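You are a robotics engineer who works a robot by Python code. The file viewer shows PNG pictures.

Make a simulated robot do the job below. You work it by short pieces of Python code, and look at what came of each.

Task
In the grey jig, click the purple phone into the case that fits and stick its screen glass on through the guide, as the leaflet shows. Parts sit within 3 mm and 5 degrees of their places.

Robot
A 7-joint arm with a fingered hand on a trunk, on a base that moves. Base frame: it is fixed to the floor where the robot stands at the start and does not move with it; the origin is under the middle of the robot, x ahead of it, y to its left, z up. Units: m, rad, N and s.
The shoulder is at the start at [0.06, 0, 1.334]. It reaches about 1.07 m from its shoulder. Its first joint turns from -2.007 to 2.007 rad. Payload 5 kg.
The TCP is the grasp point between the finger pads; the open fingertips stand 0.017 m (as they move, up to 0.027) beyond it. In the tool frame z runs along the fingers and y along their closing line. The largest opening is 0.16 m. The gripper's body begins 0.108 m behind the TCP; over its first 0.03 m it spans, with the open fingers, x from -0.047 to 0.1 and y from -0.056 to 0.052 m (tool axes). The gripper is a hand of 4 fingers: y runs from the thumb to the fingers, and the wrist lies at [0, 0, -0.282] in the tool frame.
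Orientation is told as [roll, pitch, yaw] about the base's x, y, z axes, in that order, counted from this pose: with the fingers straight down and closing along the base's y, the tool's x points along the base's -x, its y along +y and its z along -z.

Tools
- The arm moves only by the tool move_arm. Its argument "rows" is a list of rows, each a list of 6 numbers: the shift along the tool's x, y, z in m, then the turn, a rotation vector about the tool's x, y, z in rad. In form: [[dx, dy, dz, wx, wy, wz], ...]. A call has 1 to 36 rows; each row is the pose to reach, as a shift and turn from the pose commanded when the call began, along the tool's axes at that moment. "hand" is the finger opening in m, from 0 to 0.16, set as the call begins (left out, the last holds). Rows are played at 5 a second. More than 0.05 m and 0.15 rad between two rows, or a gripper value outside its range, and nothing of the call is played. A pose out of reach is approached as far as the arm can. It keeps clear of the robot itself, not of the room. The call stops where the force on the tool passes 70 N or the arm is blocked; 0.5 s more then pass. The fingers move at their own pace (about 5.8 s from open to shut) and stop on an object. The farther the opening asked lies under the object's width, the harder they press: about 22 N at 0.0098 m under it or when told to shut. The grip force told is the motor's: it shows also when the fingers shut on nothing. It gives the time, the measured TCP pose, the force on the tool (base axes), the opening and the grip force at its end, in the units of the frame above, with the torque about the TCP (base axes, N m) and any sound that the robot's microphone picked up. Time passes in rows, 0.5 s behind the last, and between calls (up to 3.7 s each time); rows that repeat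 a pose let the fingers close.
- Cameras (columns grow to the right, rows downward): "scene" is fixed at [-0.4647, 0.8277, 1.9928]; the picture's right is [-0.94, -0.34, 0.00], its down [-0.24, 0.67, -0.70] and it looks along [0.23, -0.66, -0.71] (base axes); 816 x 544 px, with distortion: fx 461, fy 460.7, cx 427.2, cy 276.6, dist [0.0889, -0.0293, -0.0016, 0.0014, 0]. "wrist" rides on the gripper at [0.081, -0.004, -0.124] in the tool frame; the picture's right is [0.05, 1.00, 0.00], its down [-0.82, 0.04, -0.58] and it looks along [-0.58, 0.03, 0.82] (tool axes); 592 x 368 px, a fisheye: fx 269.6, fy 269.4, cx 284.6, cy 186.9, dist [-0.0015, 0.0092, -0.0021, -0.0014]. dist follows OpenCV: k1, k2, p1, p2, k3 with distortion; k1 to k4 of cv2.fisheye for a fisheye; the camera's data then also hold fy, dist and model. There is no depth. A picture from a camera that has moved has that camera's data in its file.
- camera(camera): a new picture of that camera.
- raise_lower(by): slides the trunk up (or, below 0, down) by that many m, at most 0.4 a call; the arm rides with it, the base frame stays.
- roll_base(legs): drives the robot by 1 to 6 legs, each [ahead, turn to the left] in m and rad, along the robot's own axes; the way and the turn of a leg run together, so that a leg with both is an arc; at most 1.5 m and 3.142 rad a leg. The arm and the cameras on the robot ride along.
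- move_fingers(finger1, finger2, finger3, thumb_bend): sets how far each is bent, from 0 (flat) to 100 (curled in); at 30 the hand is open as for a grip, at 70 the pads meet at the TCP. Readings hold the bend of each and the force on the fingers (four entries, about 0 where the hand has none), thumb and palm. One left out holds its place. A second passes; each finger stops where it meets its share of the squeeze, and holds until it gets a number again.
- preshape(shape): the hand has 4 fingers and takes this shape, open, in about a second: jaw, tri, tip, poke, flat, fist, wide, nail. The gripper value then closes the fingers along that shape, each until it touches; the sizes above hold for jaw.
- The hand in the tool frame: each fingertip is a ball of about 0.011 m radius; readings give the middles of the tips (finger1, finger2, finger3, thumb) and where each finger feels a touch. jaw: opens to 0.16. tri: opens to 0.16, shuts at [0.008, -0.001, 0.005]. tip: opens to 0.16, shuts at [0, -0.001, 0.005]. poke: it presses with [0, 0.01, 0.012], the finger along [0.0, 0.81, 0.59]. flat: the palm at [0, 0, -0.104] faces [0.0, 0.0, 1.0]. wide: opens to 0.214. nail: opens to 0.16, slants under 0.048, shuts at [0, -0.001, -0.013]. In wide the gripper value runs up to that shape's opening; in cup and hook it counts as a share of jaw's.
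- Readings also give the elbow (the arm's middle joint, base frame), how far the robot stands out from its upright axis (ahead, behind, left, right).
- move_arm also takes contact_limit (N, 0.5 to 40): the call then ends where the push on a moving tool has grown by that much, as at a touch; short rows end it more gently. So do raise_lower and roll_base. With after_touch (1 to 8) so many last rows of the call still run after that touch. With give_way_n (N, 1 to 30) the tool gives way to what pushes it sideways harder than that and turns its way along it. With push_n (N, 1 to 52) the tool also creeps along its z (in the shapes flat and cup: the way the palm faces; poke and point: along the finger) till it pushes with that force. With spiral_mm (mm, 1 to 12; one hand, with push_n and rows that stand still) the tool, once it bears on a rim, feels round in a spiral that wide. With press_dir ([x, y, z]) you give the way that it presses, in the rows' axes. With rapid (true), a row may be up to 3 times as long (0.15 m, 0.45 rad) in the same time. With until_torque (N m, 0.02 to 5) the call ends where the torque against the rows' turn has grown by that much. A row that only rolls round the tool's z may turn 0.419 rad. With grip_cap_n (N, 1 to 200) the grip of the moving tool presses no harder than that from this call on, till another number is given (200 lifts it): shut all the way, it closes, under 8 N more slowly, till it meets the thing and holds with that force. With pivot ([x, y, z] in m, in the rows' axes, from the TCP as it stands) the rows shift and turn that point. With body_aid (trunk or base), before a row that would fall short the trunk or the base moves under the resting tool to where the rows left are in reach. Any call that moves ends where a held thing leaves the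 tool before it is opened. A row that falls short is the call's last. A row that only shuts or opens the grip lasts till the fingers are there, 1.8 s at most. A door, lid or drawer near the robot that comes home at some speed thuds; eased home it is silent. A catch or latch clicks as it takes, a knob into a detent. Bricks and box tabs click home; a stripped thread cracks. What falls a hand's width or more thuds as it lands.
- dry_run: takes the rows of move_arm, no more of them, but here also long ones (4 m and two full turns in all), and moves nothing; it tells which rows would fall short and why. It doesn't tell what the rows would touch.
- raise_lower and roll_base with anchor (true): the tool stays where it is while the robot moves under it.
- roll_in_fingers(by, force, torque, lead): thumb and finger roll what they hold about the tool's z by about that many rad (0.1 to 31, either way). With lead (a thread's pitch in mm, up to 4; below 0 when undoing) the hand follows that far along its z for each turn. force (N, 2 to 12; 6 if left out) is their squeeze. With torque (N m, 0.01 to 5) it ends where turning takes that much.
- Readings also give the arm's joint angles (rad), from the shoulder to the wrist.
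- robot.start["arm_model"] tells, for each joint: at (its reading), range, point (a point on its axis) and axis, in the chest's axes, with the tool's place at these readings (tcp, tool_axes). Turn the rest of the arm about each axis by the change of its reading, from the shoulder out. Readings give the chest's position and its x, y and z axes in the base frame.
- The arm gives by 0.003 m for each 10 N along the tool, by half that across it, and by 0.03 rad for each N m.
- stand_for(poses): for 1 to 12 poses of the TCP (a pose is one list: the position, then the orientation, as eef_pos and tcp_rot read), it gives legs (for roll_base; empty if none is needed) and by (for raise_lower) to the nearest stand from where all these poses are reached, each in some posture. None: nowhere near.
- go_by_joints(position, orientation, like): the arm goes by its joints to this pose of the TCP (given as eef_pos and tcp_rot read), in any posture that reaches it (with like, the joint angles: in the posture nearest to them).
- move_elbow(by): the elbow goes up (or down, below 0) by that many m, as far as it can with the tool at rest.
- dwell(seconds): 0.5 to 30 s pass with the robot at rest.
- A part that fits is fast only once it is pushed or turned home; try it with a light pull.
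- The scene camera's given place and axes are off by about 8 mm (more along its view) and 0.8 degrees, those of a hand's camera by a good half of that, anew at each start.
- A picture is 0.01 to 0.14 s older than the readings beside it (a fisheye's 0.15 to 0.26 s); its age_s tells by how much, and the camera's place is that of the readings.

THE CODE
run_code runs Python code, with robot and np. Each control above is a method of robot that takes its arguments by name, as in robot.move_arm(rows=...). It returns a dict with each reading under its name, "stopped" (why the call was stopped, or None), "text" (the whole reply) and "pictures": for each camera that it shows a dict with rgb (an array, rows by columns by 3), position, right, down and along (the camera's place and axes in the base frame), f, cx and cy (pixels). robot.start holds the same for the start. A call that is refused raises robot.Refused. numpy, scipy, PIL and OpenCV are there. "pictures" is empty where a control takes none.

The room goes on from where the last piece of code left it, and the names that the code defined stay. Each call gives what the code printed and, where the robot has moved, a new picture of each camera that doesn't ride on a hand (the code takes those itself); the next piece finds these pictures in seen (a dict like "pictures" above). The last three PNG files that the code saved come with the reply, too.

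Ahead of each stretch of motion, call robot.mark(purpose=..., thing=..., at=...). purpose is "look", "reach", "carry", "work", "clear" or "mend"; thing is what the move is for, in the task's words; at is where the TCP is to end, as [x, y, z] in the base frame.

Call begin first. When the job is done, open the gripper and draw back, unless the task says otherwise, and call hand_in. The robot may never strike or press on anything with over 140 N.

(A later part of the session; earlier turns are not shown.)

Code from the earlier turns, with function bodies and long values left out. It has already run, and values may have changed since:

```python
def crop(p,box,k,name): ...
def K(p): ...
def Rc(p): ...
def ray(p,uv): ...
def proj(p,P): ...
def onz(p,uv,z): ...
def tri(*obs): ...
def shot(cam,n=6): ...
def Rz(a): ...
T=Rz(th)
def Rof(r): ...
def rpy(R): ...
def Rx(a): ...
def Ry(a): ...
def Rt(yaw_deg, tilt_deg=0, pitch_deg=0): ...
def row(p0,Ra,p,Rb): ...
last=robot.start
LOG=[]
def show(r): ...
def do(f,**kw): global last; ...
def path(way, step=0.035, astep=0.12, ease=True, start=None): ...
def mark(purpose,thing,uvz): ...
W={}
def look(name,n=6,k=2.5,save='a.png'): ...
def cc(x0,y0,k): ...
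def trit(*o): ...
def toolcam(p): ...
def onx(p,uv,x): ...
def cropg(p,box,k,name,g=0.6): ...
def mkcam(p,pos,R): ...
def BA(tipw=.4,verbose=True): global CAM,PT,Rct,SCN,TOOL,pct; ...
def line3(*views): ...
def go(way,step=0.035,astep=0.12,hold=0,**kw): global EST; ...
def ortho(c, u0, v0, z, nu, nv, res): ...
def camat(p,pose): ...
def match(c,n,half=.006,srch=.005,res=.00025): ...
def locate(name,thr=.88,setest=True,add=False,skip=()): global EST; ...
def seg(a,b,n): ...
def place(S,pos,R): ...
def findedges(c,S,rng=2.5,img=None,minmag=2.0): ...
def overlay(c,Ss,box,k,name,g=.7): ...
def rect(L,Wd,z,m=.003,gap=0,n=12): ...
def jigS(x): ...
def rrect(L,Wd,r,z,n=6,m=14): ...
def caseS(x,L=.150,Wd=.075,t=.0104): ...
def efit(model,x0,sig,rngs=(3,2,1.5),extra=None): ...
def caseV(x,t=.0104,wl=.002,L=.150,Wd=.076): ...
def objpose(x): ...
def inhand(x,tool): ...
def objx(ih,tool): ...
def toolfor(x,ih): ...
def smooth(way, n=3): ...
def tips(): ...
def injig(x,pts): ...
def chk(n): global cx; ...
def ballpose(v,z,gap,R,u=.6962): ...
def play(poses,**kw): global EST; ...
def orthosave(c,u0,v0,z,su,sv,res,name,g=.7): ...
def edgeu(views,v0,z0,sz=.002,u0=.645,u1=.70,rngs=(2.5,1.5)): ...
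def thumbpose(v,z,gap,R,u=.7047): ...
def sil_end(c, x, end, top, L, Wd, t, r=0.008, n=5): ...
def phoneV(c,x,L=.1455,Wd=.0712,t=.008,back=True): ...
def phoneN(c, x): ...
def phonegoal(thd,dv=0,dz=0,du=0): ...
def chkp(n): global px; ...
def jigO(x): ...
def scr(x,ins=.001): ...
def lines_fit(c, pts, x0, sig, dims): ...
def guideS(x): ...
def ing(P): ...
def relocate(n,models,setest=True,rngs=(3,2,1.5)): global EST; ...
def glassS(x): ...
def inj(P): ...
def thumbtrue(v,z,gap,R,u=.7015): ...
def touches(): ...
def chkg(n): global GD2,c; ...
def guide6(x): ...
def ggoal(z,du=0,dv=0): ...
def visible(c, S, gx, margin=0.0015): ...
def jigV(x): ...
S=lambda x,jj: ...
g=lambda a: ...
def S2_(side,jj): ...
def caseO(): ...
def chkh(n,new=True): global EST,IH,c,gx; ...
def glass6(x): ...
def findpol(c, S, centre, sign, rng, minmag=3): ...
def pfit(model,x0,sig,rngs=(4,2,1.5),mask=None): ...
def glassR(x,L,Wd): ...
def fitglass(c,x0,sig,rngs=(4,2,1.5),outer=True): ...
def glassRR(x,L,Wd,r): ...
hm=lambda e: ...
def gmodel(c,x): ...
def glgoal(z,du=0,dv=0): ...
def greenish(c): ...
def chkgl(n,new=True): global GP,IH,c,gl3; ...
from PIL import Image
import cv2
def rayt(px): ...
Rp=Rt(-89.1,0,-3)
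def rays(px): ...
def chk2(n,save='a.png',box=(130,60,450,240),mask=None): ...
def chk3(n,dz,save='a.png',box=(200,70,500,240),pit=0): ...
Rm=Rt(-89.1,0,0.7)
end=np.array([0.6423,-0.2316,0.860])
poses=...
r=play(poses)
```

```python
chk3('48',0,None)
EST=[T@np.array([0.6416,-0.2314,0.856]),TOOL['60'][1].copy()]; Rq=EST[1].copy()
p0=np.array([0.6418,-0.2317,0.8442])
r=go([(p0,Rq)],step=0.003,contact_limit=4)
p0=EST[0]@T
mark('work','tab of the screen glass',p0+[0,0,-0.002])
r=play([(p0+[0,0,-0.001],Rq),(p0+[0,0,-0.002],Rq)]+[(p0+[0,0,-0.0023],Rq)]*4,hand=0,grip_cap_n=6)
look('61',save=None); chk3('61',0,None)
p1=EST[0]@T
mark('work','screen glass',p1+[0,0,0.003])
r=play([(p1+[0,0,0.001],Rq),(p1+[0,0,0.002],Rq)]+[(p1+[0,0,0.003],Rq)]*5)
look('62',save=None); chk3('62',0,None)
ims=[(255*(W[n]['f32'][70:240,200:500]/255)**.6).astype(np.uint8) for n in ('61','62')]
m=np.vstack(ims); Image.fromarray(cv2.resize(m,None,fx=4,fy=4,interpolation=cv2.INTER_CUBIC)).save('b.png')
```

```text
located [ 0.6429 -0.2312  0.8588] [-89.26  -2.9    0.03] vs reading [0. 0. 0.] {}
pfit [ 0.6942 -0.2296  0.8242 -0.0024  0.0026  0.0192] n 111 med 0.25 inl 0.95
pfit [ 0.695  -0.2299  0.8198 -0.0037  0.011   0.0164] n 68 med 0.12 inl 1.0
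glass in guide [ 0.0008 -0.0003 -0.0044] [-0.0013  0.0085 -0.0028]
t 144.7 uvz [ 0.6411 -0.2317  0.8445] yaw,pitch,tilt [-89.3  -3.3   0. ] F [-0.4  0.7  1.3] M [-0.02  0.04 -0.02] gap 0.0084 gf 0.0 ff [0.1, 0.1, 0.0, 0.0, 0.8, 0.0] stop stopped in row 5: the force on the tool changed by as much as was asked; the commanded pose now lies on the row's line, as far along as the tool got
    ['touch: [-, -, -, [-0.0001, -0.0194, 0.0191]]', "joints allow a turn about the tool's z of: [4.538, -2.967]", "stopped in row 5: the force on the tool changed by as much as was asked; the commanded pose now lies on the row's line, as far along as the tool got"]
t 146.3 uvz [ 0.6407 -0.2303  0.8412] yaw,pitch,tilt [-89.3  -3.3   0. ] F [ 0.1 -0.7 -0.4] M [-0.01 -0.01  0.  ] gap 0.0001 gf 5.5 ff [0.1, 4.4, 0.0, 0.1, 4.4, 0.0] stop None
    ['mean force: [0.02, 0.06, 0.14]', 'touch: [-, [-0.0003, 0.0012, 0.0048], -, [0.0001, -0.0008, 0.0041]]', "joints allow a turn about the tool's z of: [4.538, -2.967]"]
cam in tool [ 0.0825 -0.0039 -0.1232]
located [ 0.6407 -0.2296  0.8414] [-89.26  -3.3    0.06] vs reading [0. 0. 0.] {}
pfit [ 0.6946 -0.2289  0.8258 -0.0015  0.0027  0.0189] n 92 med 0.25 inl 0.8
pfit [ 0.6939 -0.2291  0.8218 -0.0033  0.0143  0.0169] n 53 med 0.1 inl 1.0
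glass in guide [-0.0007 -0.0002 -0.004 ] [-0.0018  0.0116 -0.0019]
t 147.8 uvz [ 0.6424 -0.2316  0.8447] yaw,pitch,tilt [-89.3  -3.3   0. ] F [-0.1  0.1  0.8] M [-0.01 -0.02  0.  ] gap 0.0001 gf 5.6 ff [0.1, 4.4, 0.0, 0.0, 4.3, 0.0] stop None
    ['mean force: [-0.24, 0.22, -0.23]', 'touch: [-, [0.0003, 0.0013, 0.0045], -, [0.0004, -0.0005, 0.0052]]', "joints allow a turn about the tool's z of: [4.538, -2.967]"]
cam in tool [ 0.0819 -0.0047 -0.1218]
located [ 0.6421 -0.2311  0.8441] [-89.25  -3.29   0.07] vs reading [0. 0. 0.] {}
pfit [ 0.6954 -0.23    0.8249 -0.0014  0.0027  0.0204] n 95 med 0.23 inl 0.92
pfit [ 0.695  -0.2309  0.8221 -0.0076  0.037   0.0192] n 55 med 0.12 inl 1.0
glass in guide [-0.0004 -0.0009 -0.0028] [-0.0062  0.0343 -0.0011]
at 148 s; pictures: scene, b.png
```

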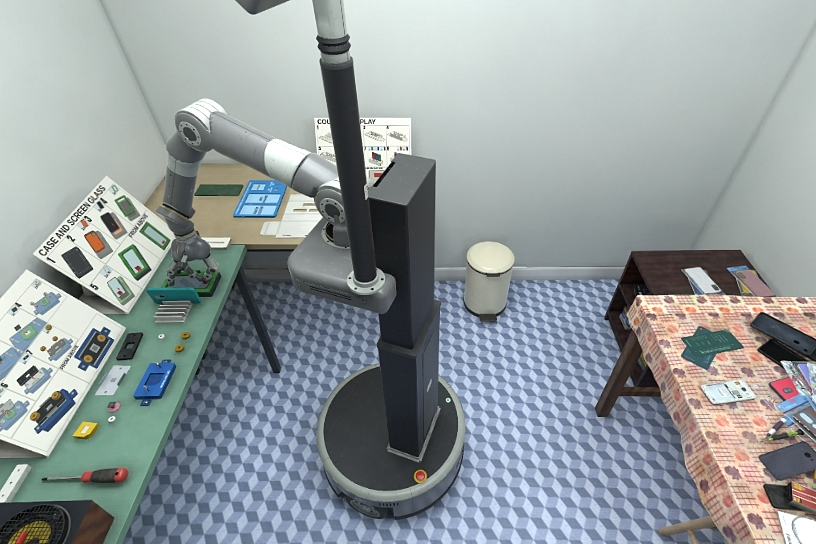

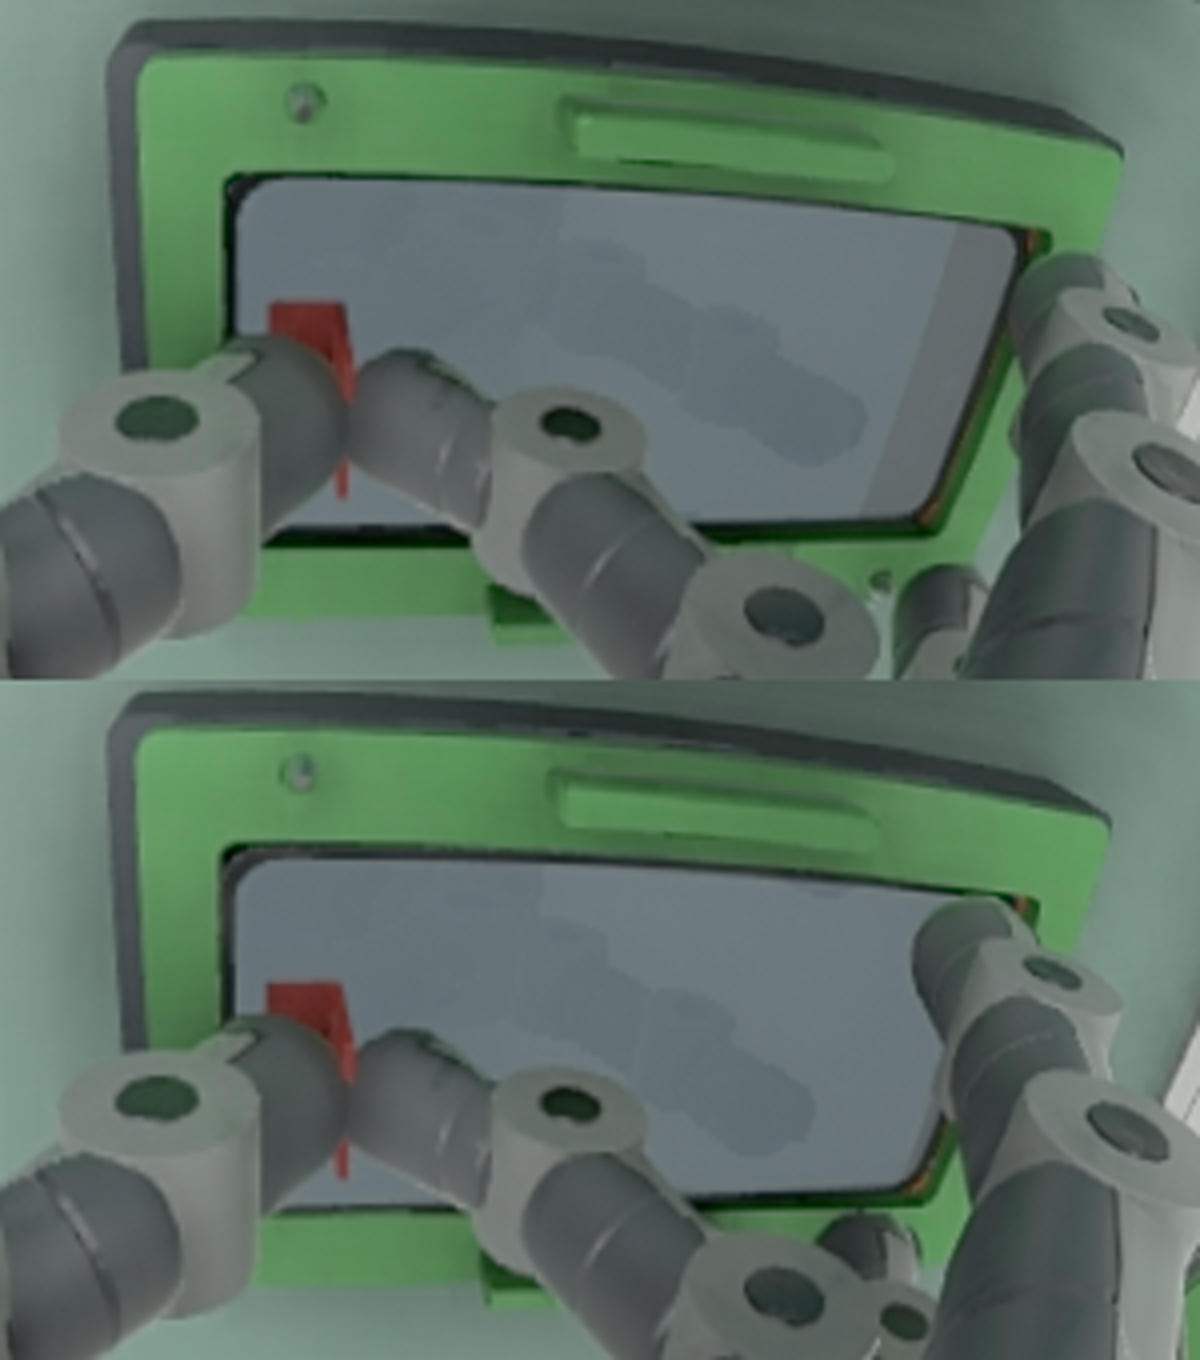

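```python
p3=EST[0]@T
tgt=p3+[0.0005,0.0003,-0.0054]
mark('mend','screen glass',tgt)
r=go([(tgt,Rq)],step=0.0014,hold=1)
look('63',save=None); chk2('63','a.png',box=(200,70,500,240))
```

```text
t 149.1 uvz [ 0.6412 -0.2337  0.8404] yaw,pitch,tilt [-89.2  -3.4   0.1] F [-0.6 -0.1  2.7] M [-0.   -0.03  0.01] gap 0.0001 gf 5.9 ff [0.0, 4.7, 0.0, 0.1, 5.0, 0.1] stop None
    ['touch: [-, [0.0002, 0.0013, 0.0051], -, [0.0004, -0.001, 0.0037]]', "joints allow a turn about the tool's z of: [4.538, -2.967]"]
cam in tool [ 0.0845 -0.0024 -0.1226]
located [ 0.6419 -0.232   0.8403] [-89.21  -3.35   0.09] vs reading [0. 0. 0.] {}
pfit [ 0.6952 -0.2312  0.8258 -0.0014  0.0027  0.021 ] n 91 med 0.26 inl 0.87
pfit [ 0.6953 -0.2316  0.8208 -0.0005  0.002   0.0228] n 51 med 0.14 inl 1.0
glass in guide [ 0.0001 -0.0004 -0.005 ] [ 0.0009 -0.0007  0.0018]
at 149 s; pictures: scene, a.png
```

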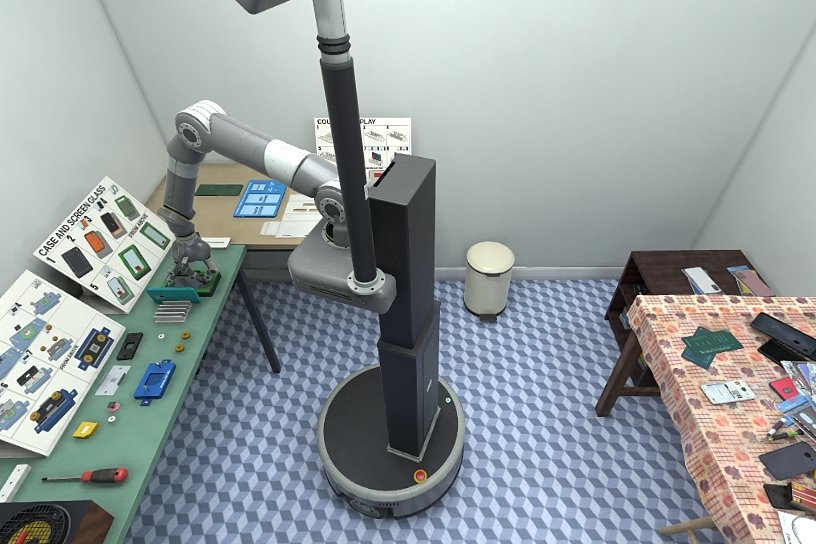

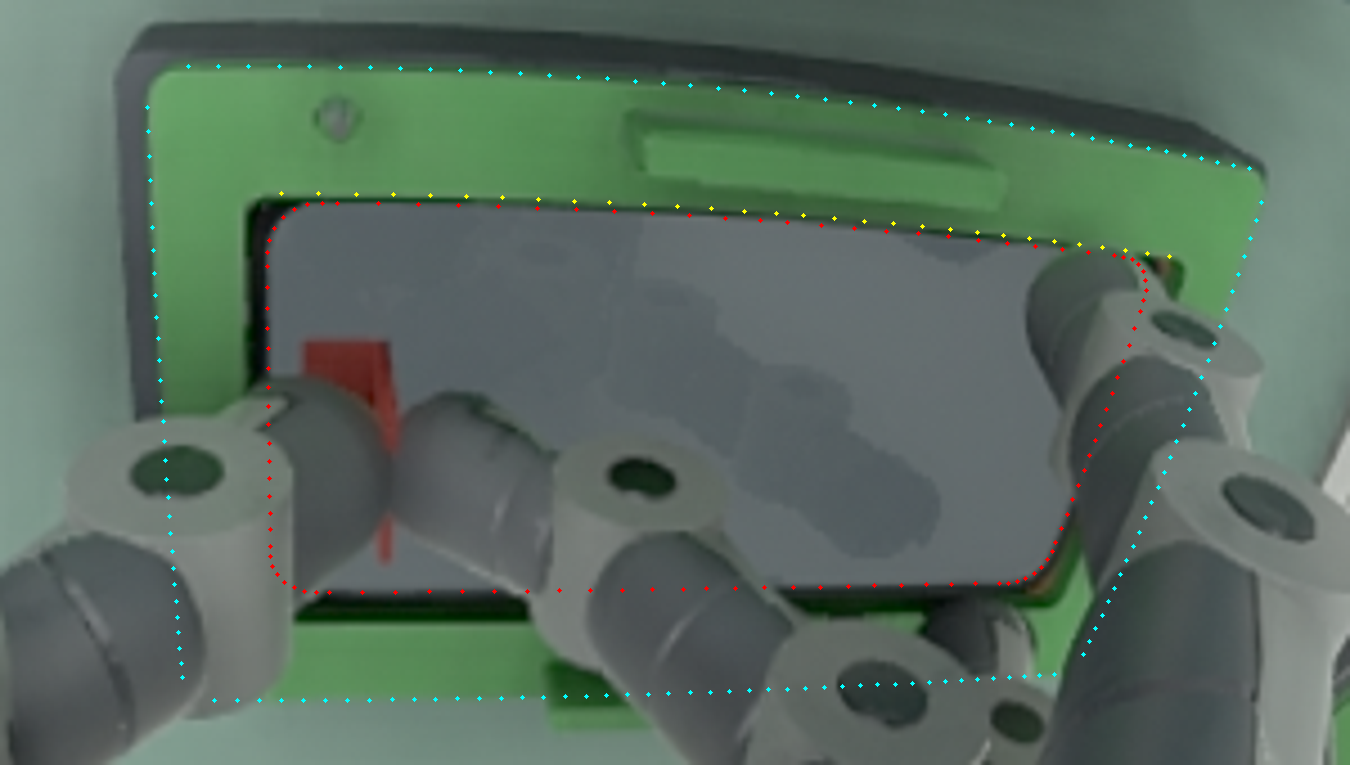

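```python
p0=EST[0]@T+[0,0,0.0003]; Rn=EST[1].copy(); print(p0)
Rm=Rt(-89.1,0.2,0.5)
end=np.array([0.706,-0.2300,0.845])
mark('reach','screen glass',end)
poses=[(p0,Rn),(p0+[0.0002,0,0.0006],Rn),(p0+[0.0006,0,0.003],Rn),(p0+[0.0006,0,0.009],Rn),
       (p0+[0.0006,0,0.017],Rt(-89.2,0,-3)),(p0+[0.002,0.0002,0.025],Rt(-89.2,0,-2.5)),(p0+[0.010,0.0003,0.029],Rt(-89.1,0,-1.8)),
       (p0+[0.026,0.0005,0.030],Rt(-89.1,0.1,-1.1)),(p0+[0.044,0.0008,0.027],Rt(-89.1,0.1,-0.4)),(p0+[0.057,0.001,0.019],Rt(-89.1,0.2,0.2)),(end+[-0.001,0,0.005],Rm),(end,Rm)]
r=play(poses,hand=0.009,grip_cap_n=200)
tgt=np.array([0.706,-0.230,0.835])
mark('work','screen glass',tgt)
r=go([(tgt,Rm)],step=0.0018,contact_limit=5)
r=do(robot.move_arm,rows=[[0]*6]*9,push_n=20)
EST=[np.array(r['eef_pos']),Rof(r)]
print(touches())
look('64',save=None); chk2('64','a.png',box=(130,60,450,240))
```

```text
[ 0.6416 -0.2314  0.8401]
t 152.6 uvz [ 0.7069 -0.2287  0.843 ] yaw,pitch,tilt [-88.8   0.6   0.3] F [-0.   0.5  0.4] M [ 0.04 -0.04  0.  ] gap 0.0091 gf 0.0 ff [0.1, 0.0, 0.0, 0.0, 0.0, 0.0] stop None
    ["joints allow a turn about the tool's z of: [4.189, -2.793]"]
t 154.6 uvz [ 0.7067 -0.2286  0.8382] yaw,pitch,tilt [-88.8   0.6   0.3] F [ 0.  -0.5  0.4] M [-0.03  0.01 -0.01] gap 0.0099 gf 0.1 ff [0.0, 0.0, 0.0, 0.0, 1.2, 0.1] stop stopped in row 7: the force on the tool changed by as much as was asked; the commanded pose now lies on the row's line, as far along as the tool got
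    ['touch: [-, -, -, [-0.0032, -0.0195, 0.0187]]', "joints allow a turn about the tool's z of: [4.189, -2.793]", "stopped in row 7: the force on the tool changed by as much as was asked; the commanded pose now lies on the row's line, as far along as the tool got"]
t 156.9 uvz [ 0.7083 -0.2294  0.8372] yaw,pitch,tilt [-88.9   0.6   0. ] F [-2.2 -0.4 21. ] M [-0.01  0.36  0.01] gap 0.0082 gf 0.1 ff [0.0, 2.6, 0.1, 0.1, 18.3, 0.0] stop None
    ['mean force: [-3.17, -0.57, 17.75]', 'touch: [-, [-0.0013, 0.0113, 0.0181], -, [-0.0006, -0.0187, 0.02]]', "joints allow a turn about the tool's z of: [4.189, -2.793]"]
[None, array([ 0.7194, -0.2305,  0.819 ]), None, array([ 0.6894, -0.2304,  0.8174])]
cam in tool [ 0.0819 -0.0046 -0.1227]
located [ 0.708  -0.229   0.8372] [-88.88   0.6    0.03] vs reading [0. 0. 0.] {}
pfit [ 0.6959 -0.2299  0.8252 -0.0023 -0.0005  0.0218] n 121 med 0.14 inl 0.88
pfit [ 0.6965 -0.2303  0.8203 -0.0026 -0.0006  0.0249] n 65 med 0.11 inl 0.98
glass in guide [ 0.0006 -0.0004 -0.0049] [-0.0003 -0.0001  0.0031]
at 157 s; pictures: scene, a.png
```

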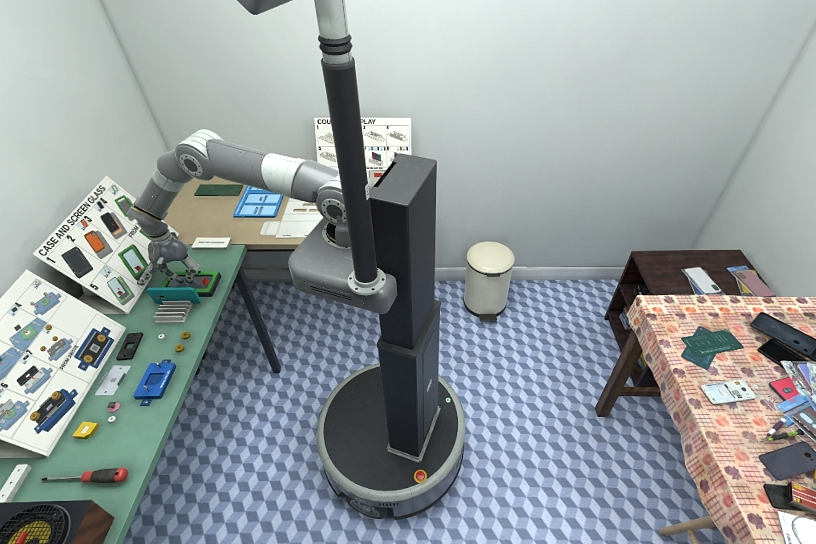

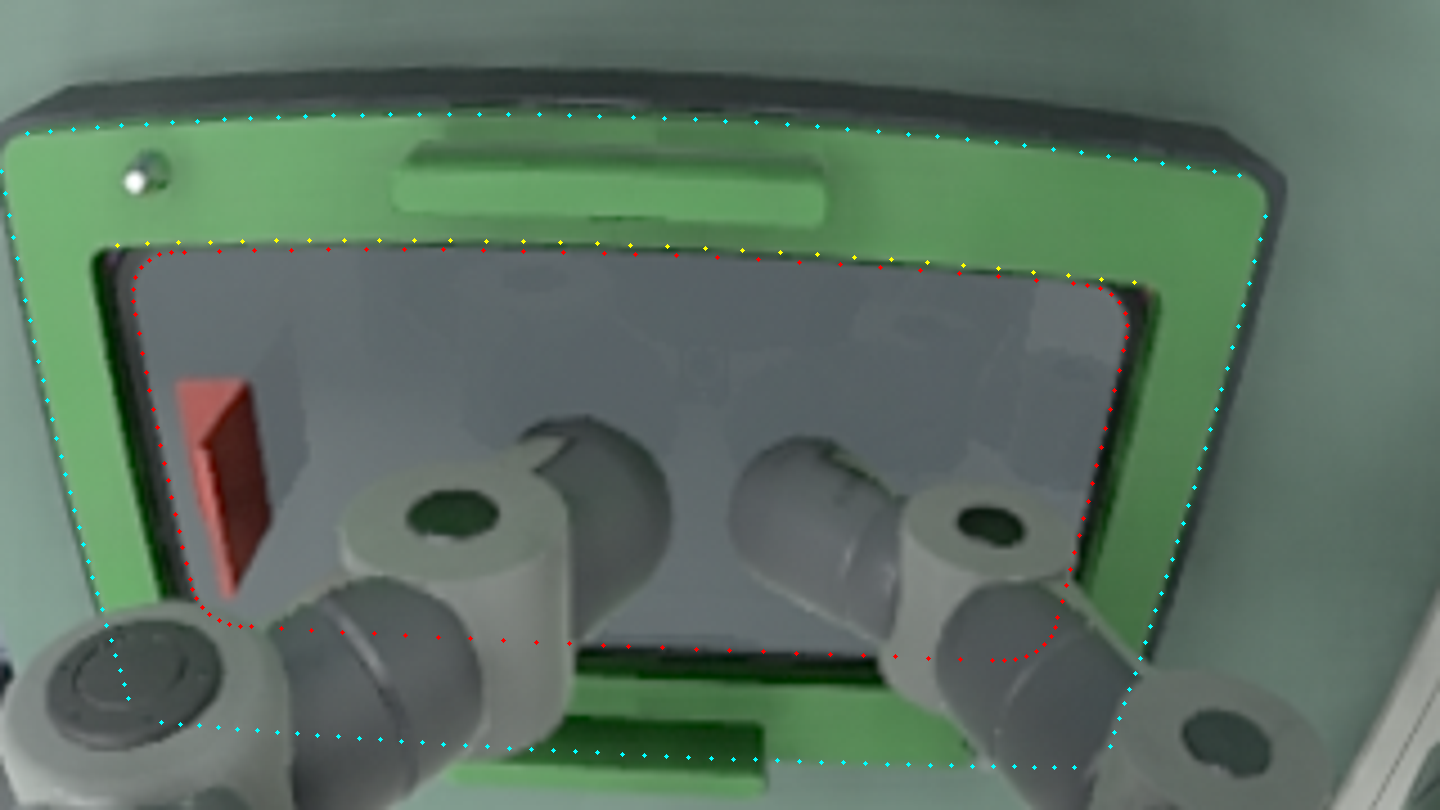

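```python
EST=[T@np.array([0.7075,-0.229,0.8312]),Rt(-88.9,0.1,0.6)]; Re=EST[1].copy()
end=np.array([0.665,-0.245,0.975])
mark('clear','screen glass',end)
r=play([([0.707,-0.229,0.842],Re),([0.706,-0.229,0.862],Re)])
r=go(smooth([([0.703,-0.230,0.91],Re),(end,Re)]),step=0.014,hand=0.085)
look('65',save='b.png'); 
s=shot('scene',6); crop(s,(90,210,290,400),6,'c.png')
chk2('65','a.png',box=(200,30,420,170))
```

```text
t 157.8 uvz [ 0.7039 -0.2299  0.8586] yaw,pitch,tilt [-88.9   0.6   0.2] F [ 0.4 -0.6 -0.2] M [0.   0.01 0.  ] gap 0.0093 gf 0.0 ff [0.0, 0.0, 0.1, 0.0, 0.1, 0.0] stop None
    ["joints allow a turn about the tool's z of: [4.189, -2.793]"]
t 160.3 uvz [ 0.6634 -0.2454  0.9705] yaw,pitch,tilt [-88.9   0.6   0.2] F [-0.4 -0.2 -0.1] M [0.01 0.03 0.03] gap 0.0847 gf 0.0 ff [0.1, 0.1, 0.0, 0.1, 0.0, 0.0] stop None
    ["joints allow a turn about the tool's z of: [4.538, -2.793]"]
cam in tool [ 0.0809 -0.004  -0.1239]
located [ 0.6636 -0.2454  0.971 ] [-88.87   0.46   0.19] vs reading [0. 0. 0.] {}
pfit [ 0.6951 -0.2322  0.827  -0.0005  0.0005  0.0208] n 174 med 0.13 inl 0.94
pfit [ 0.6957 -0.2323  0.8216  0.0001  0.0019  0.0237] n 108 med 0.11 inl 0.97
glass in guide [ 0.0006 -0.0001 -0.0054] [0.0006 0.0014 0.0029]
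at 160 s; pictures: scene, b.png, c.png, a.png
```

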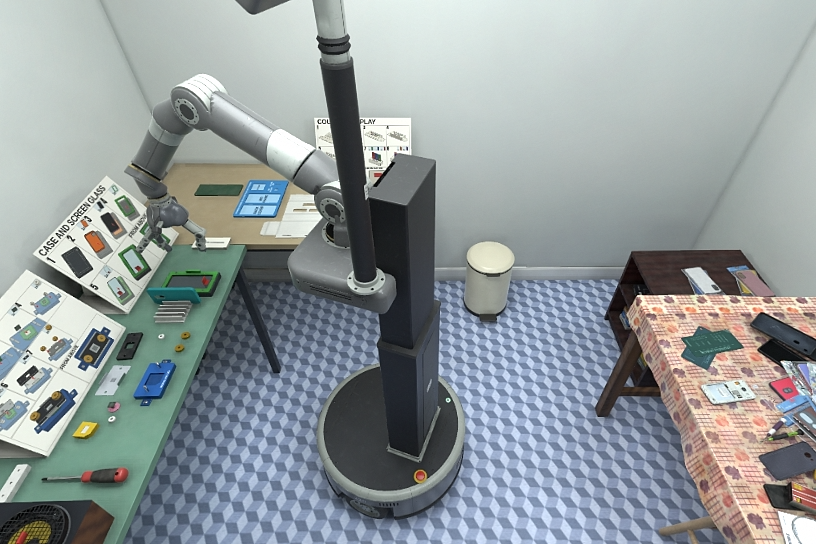

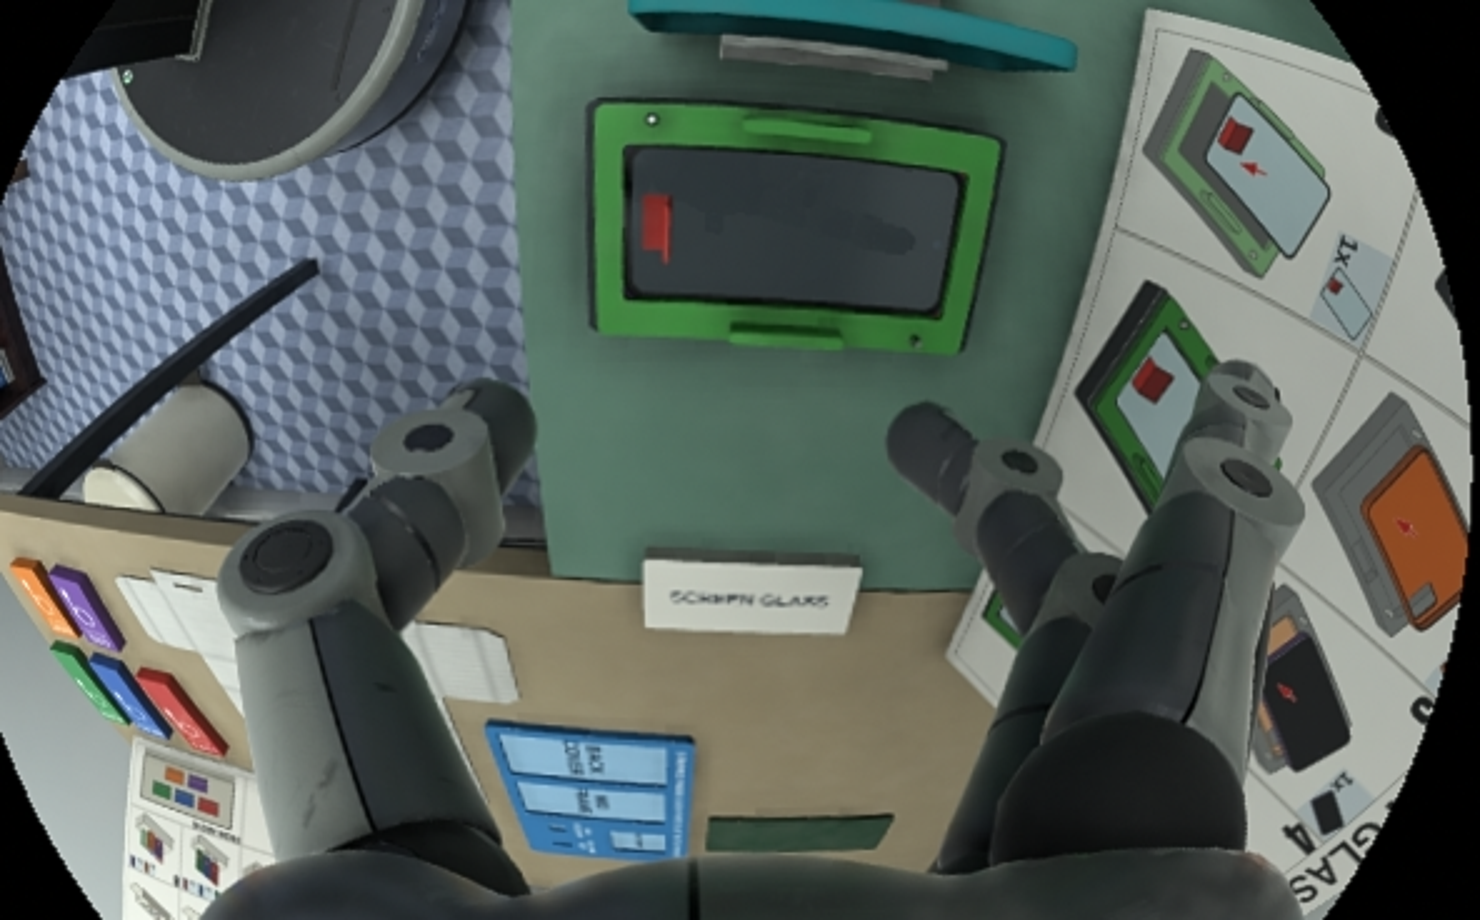

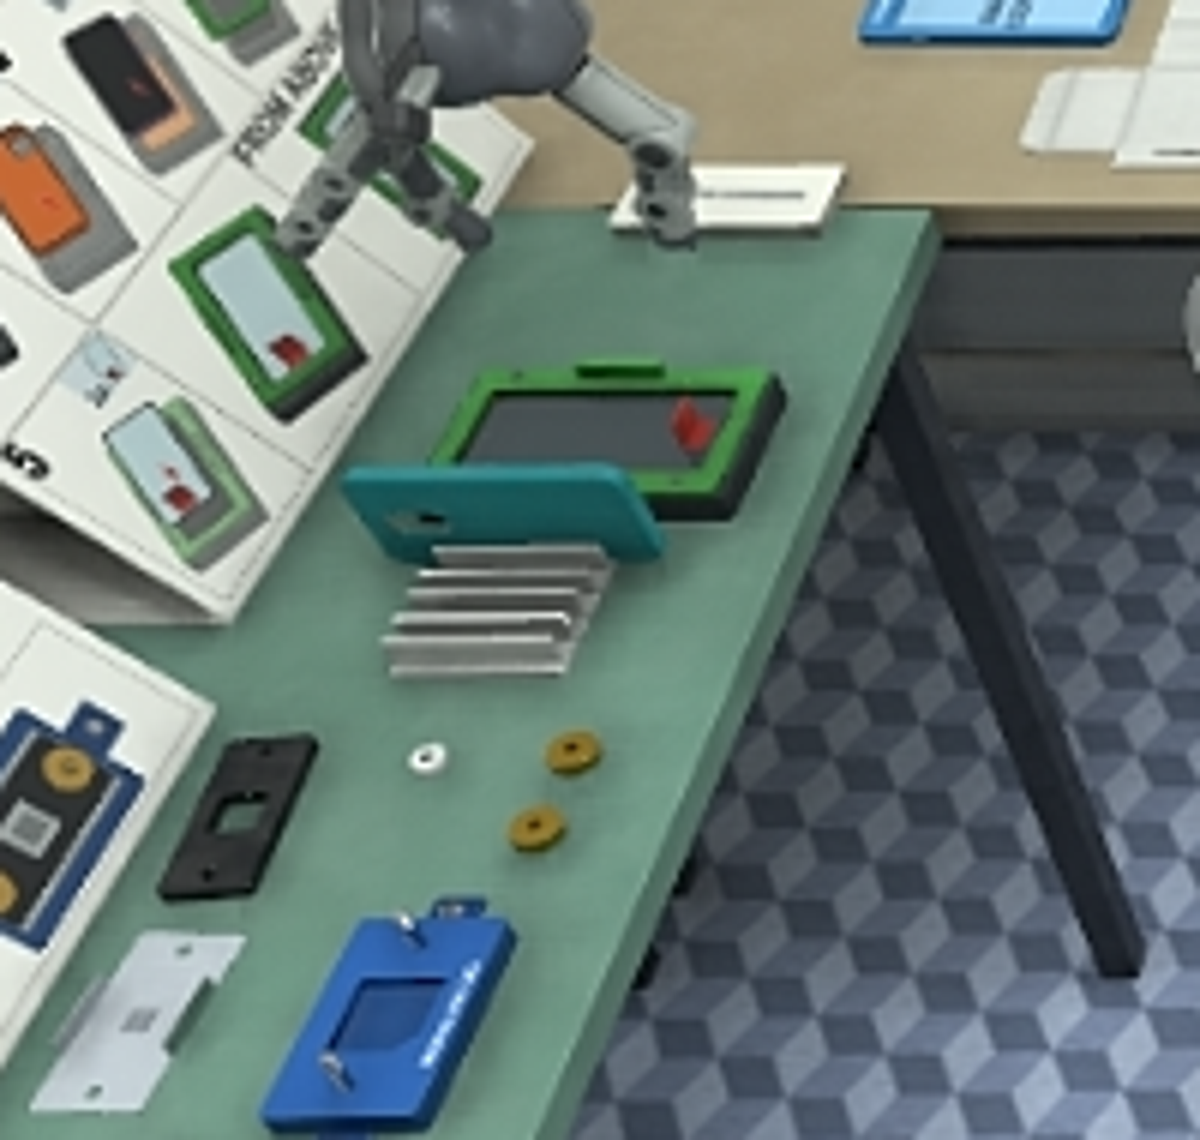

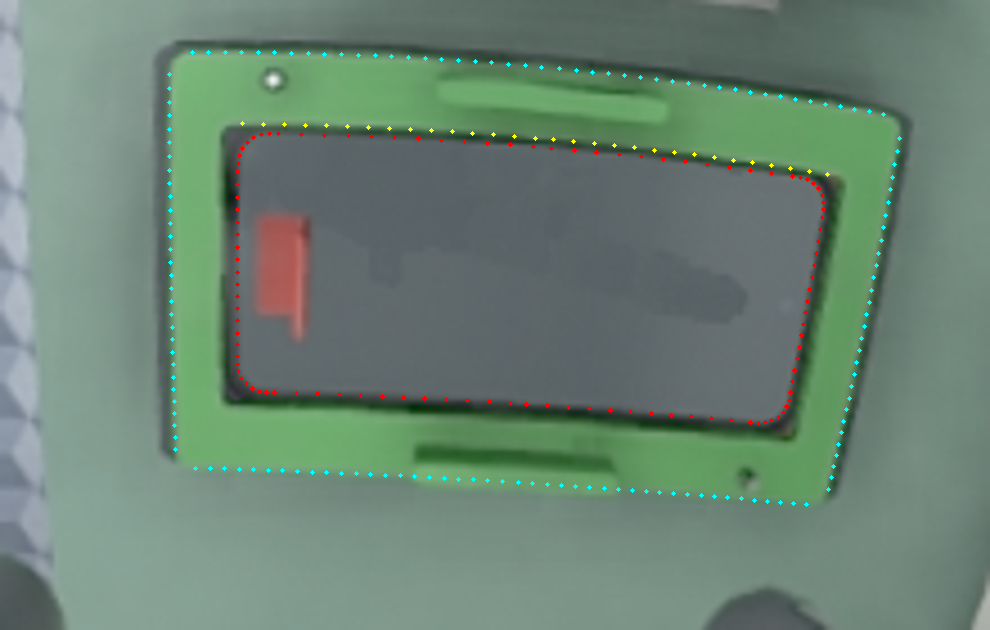

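Request:
hand_in()

```text
Handed in.
```

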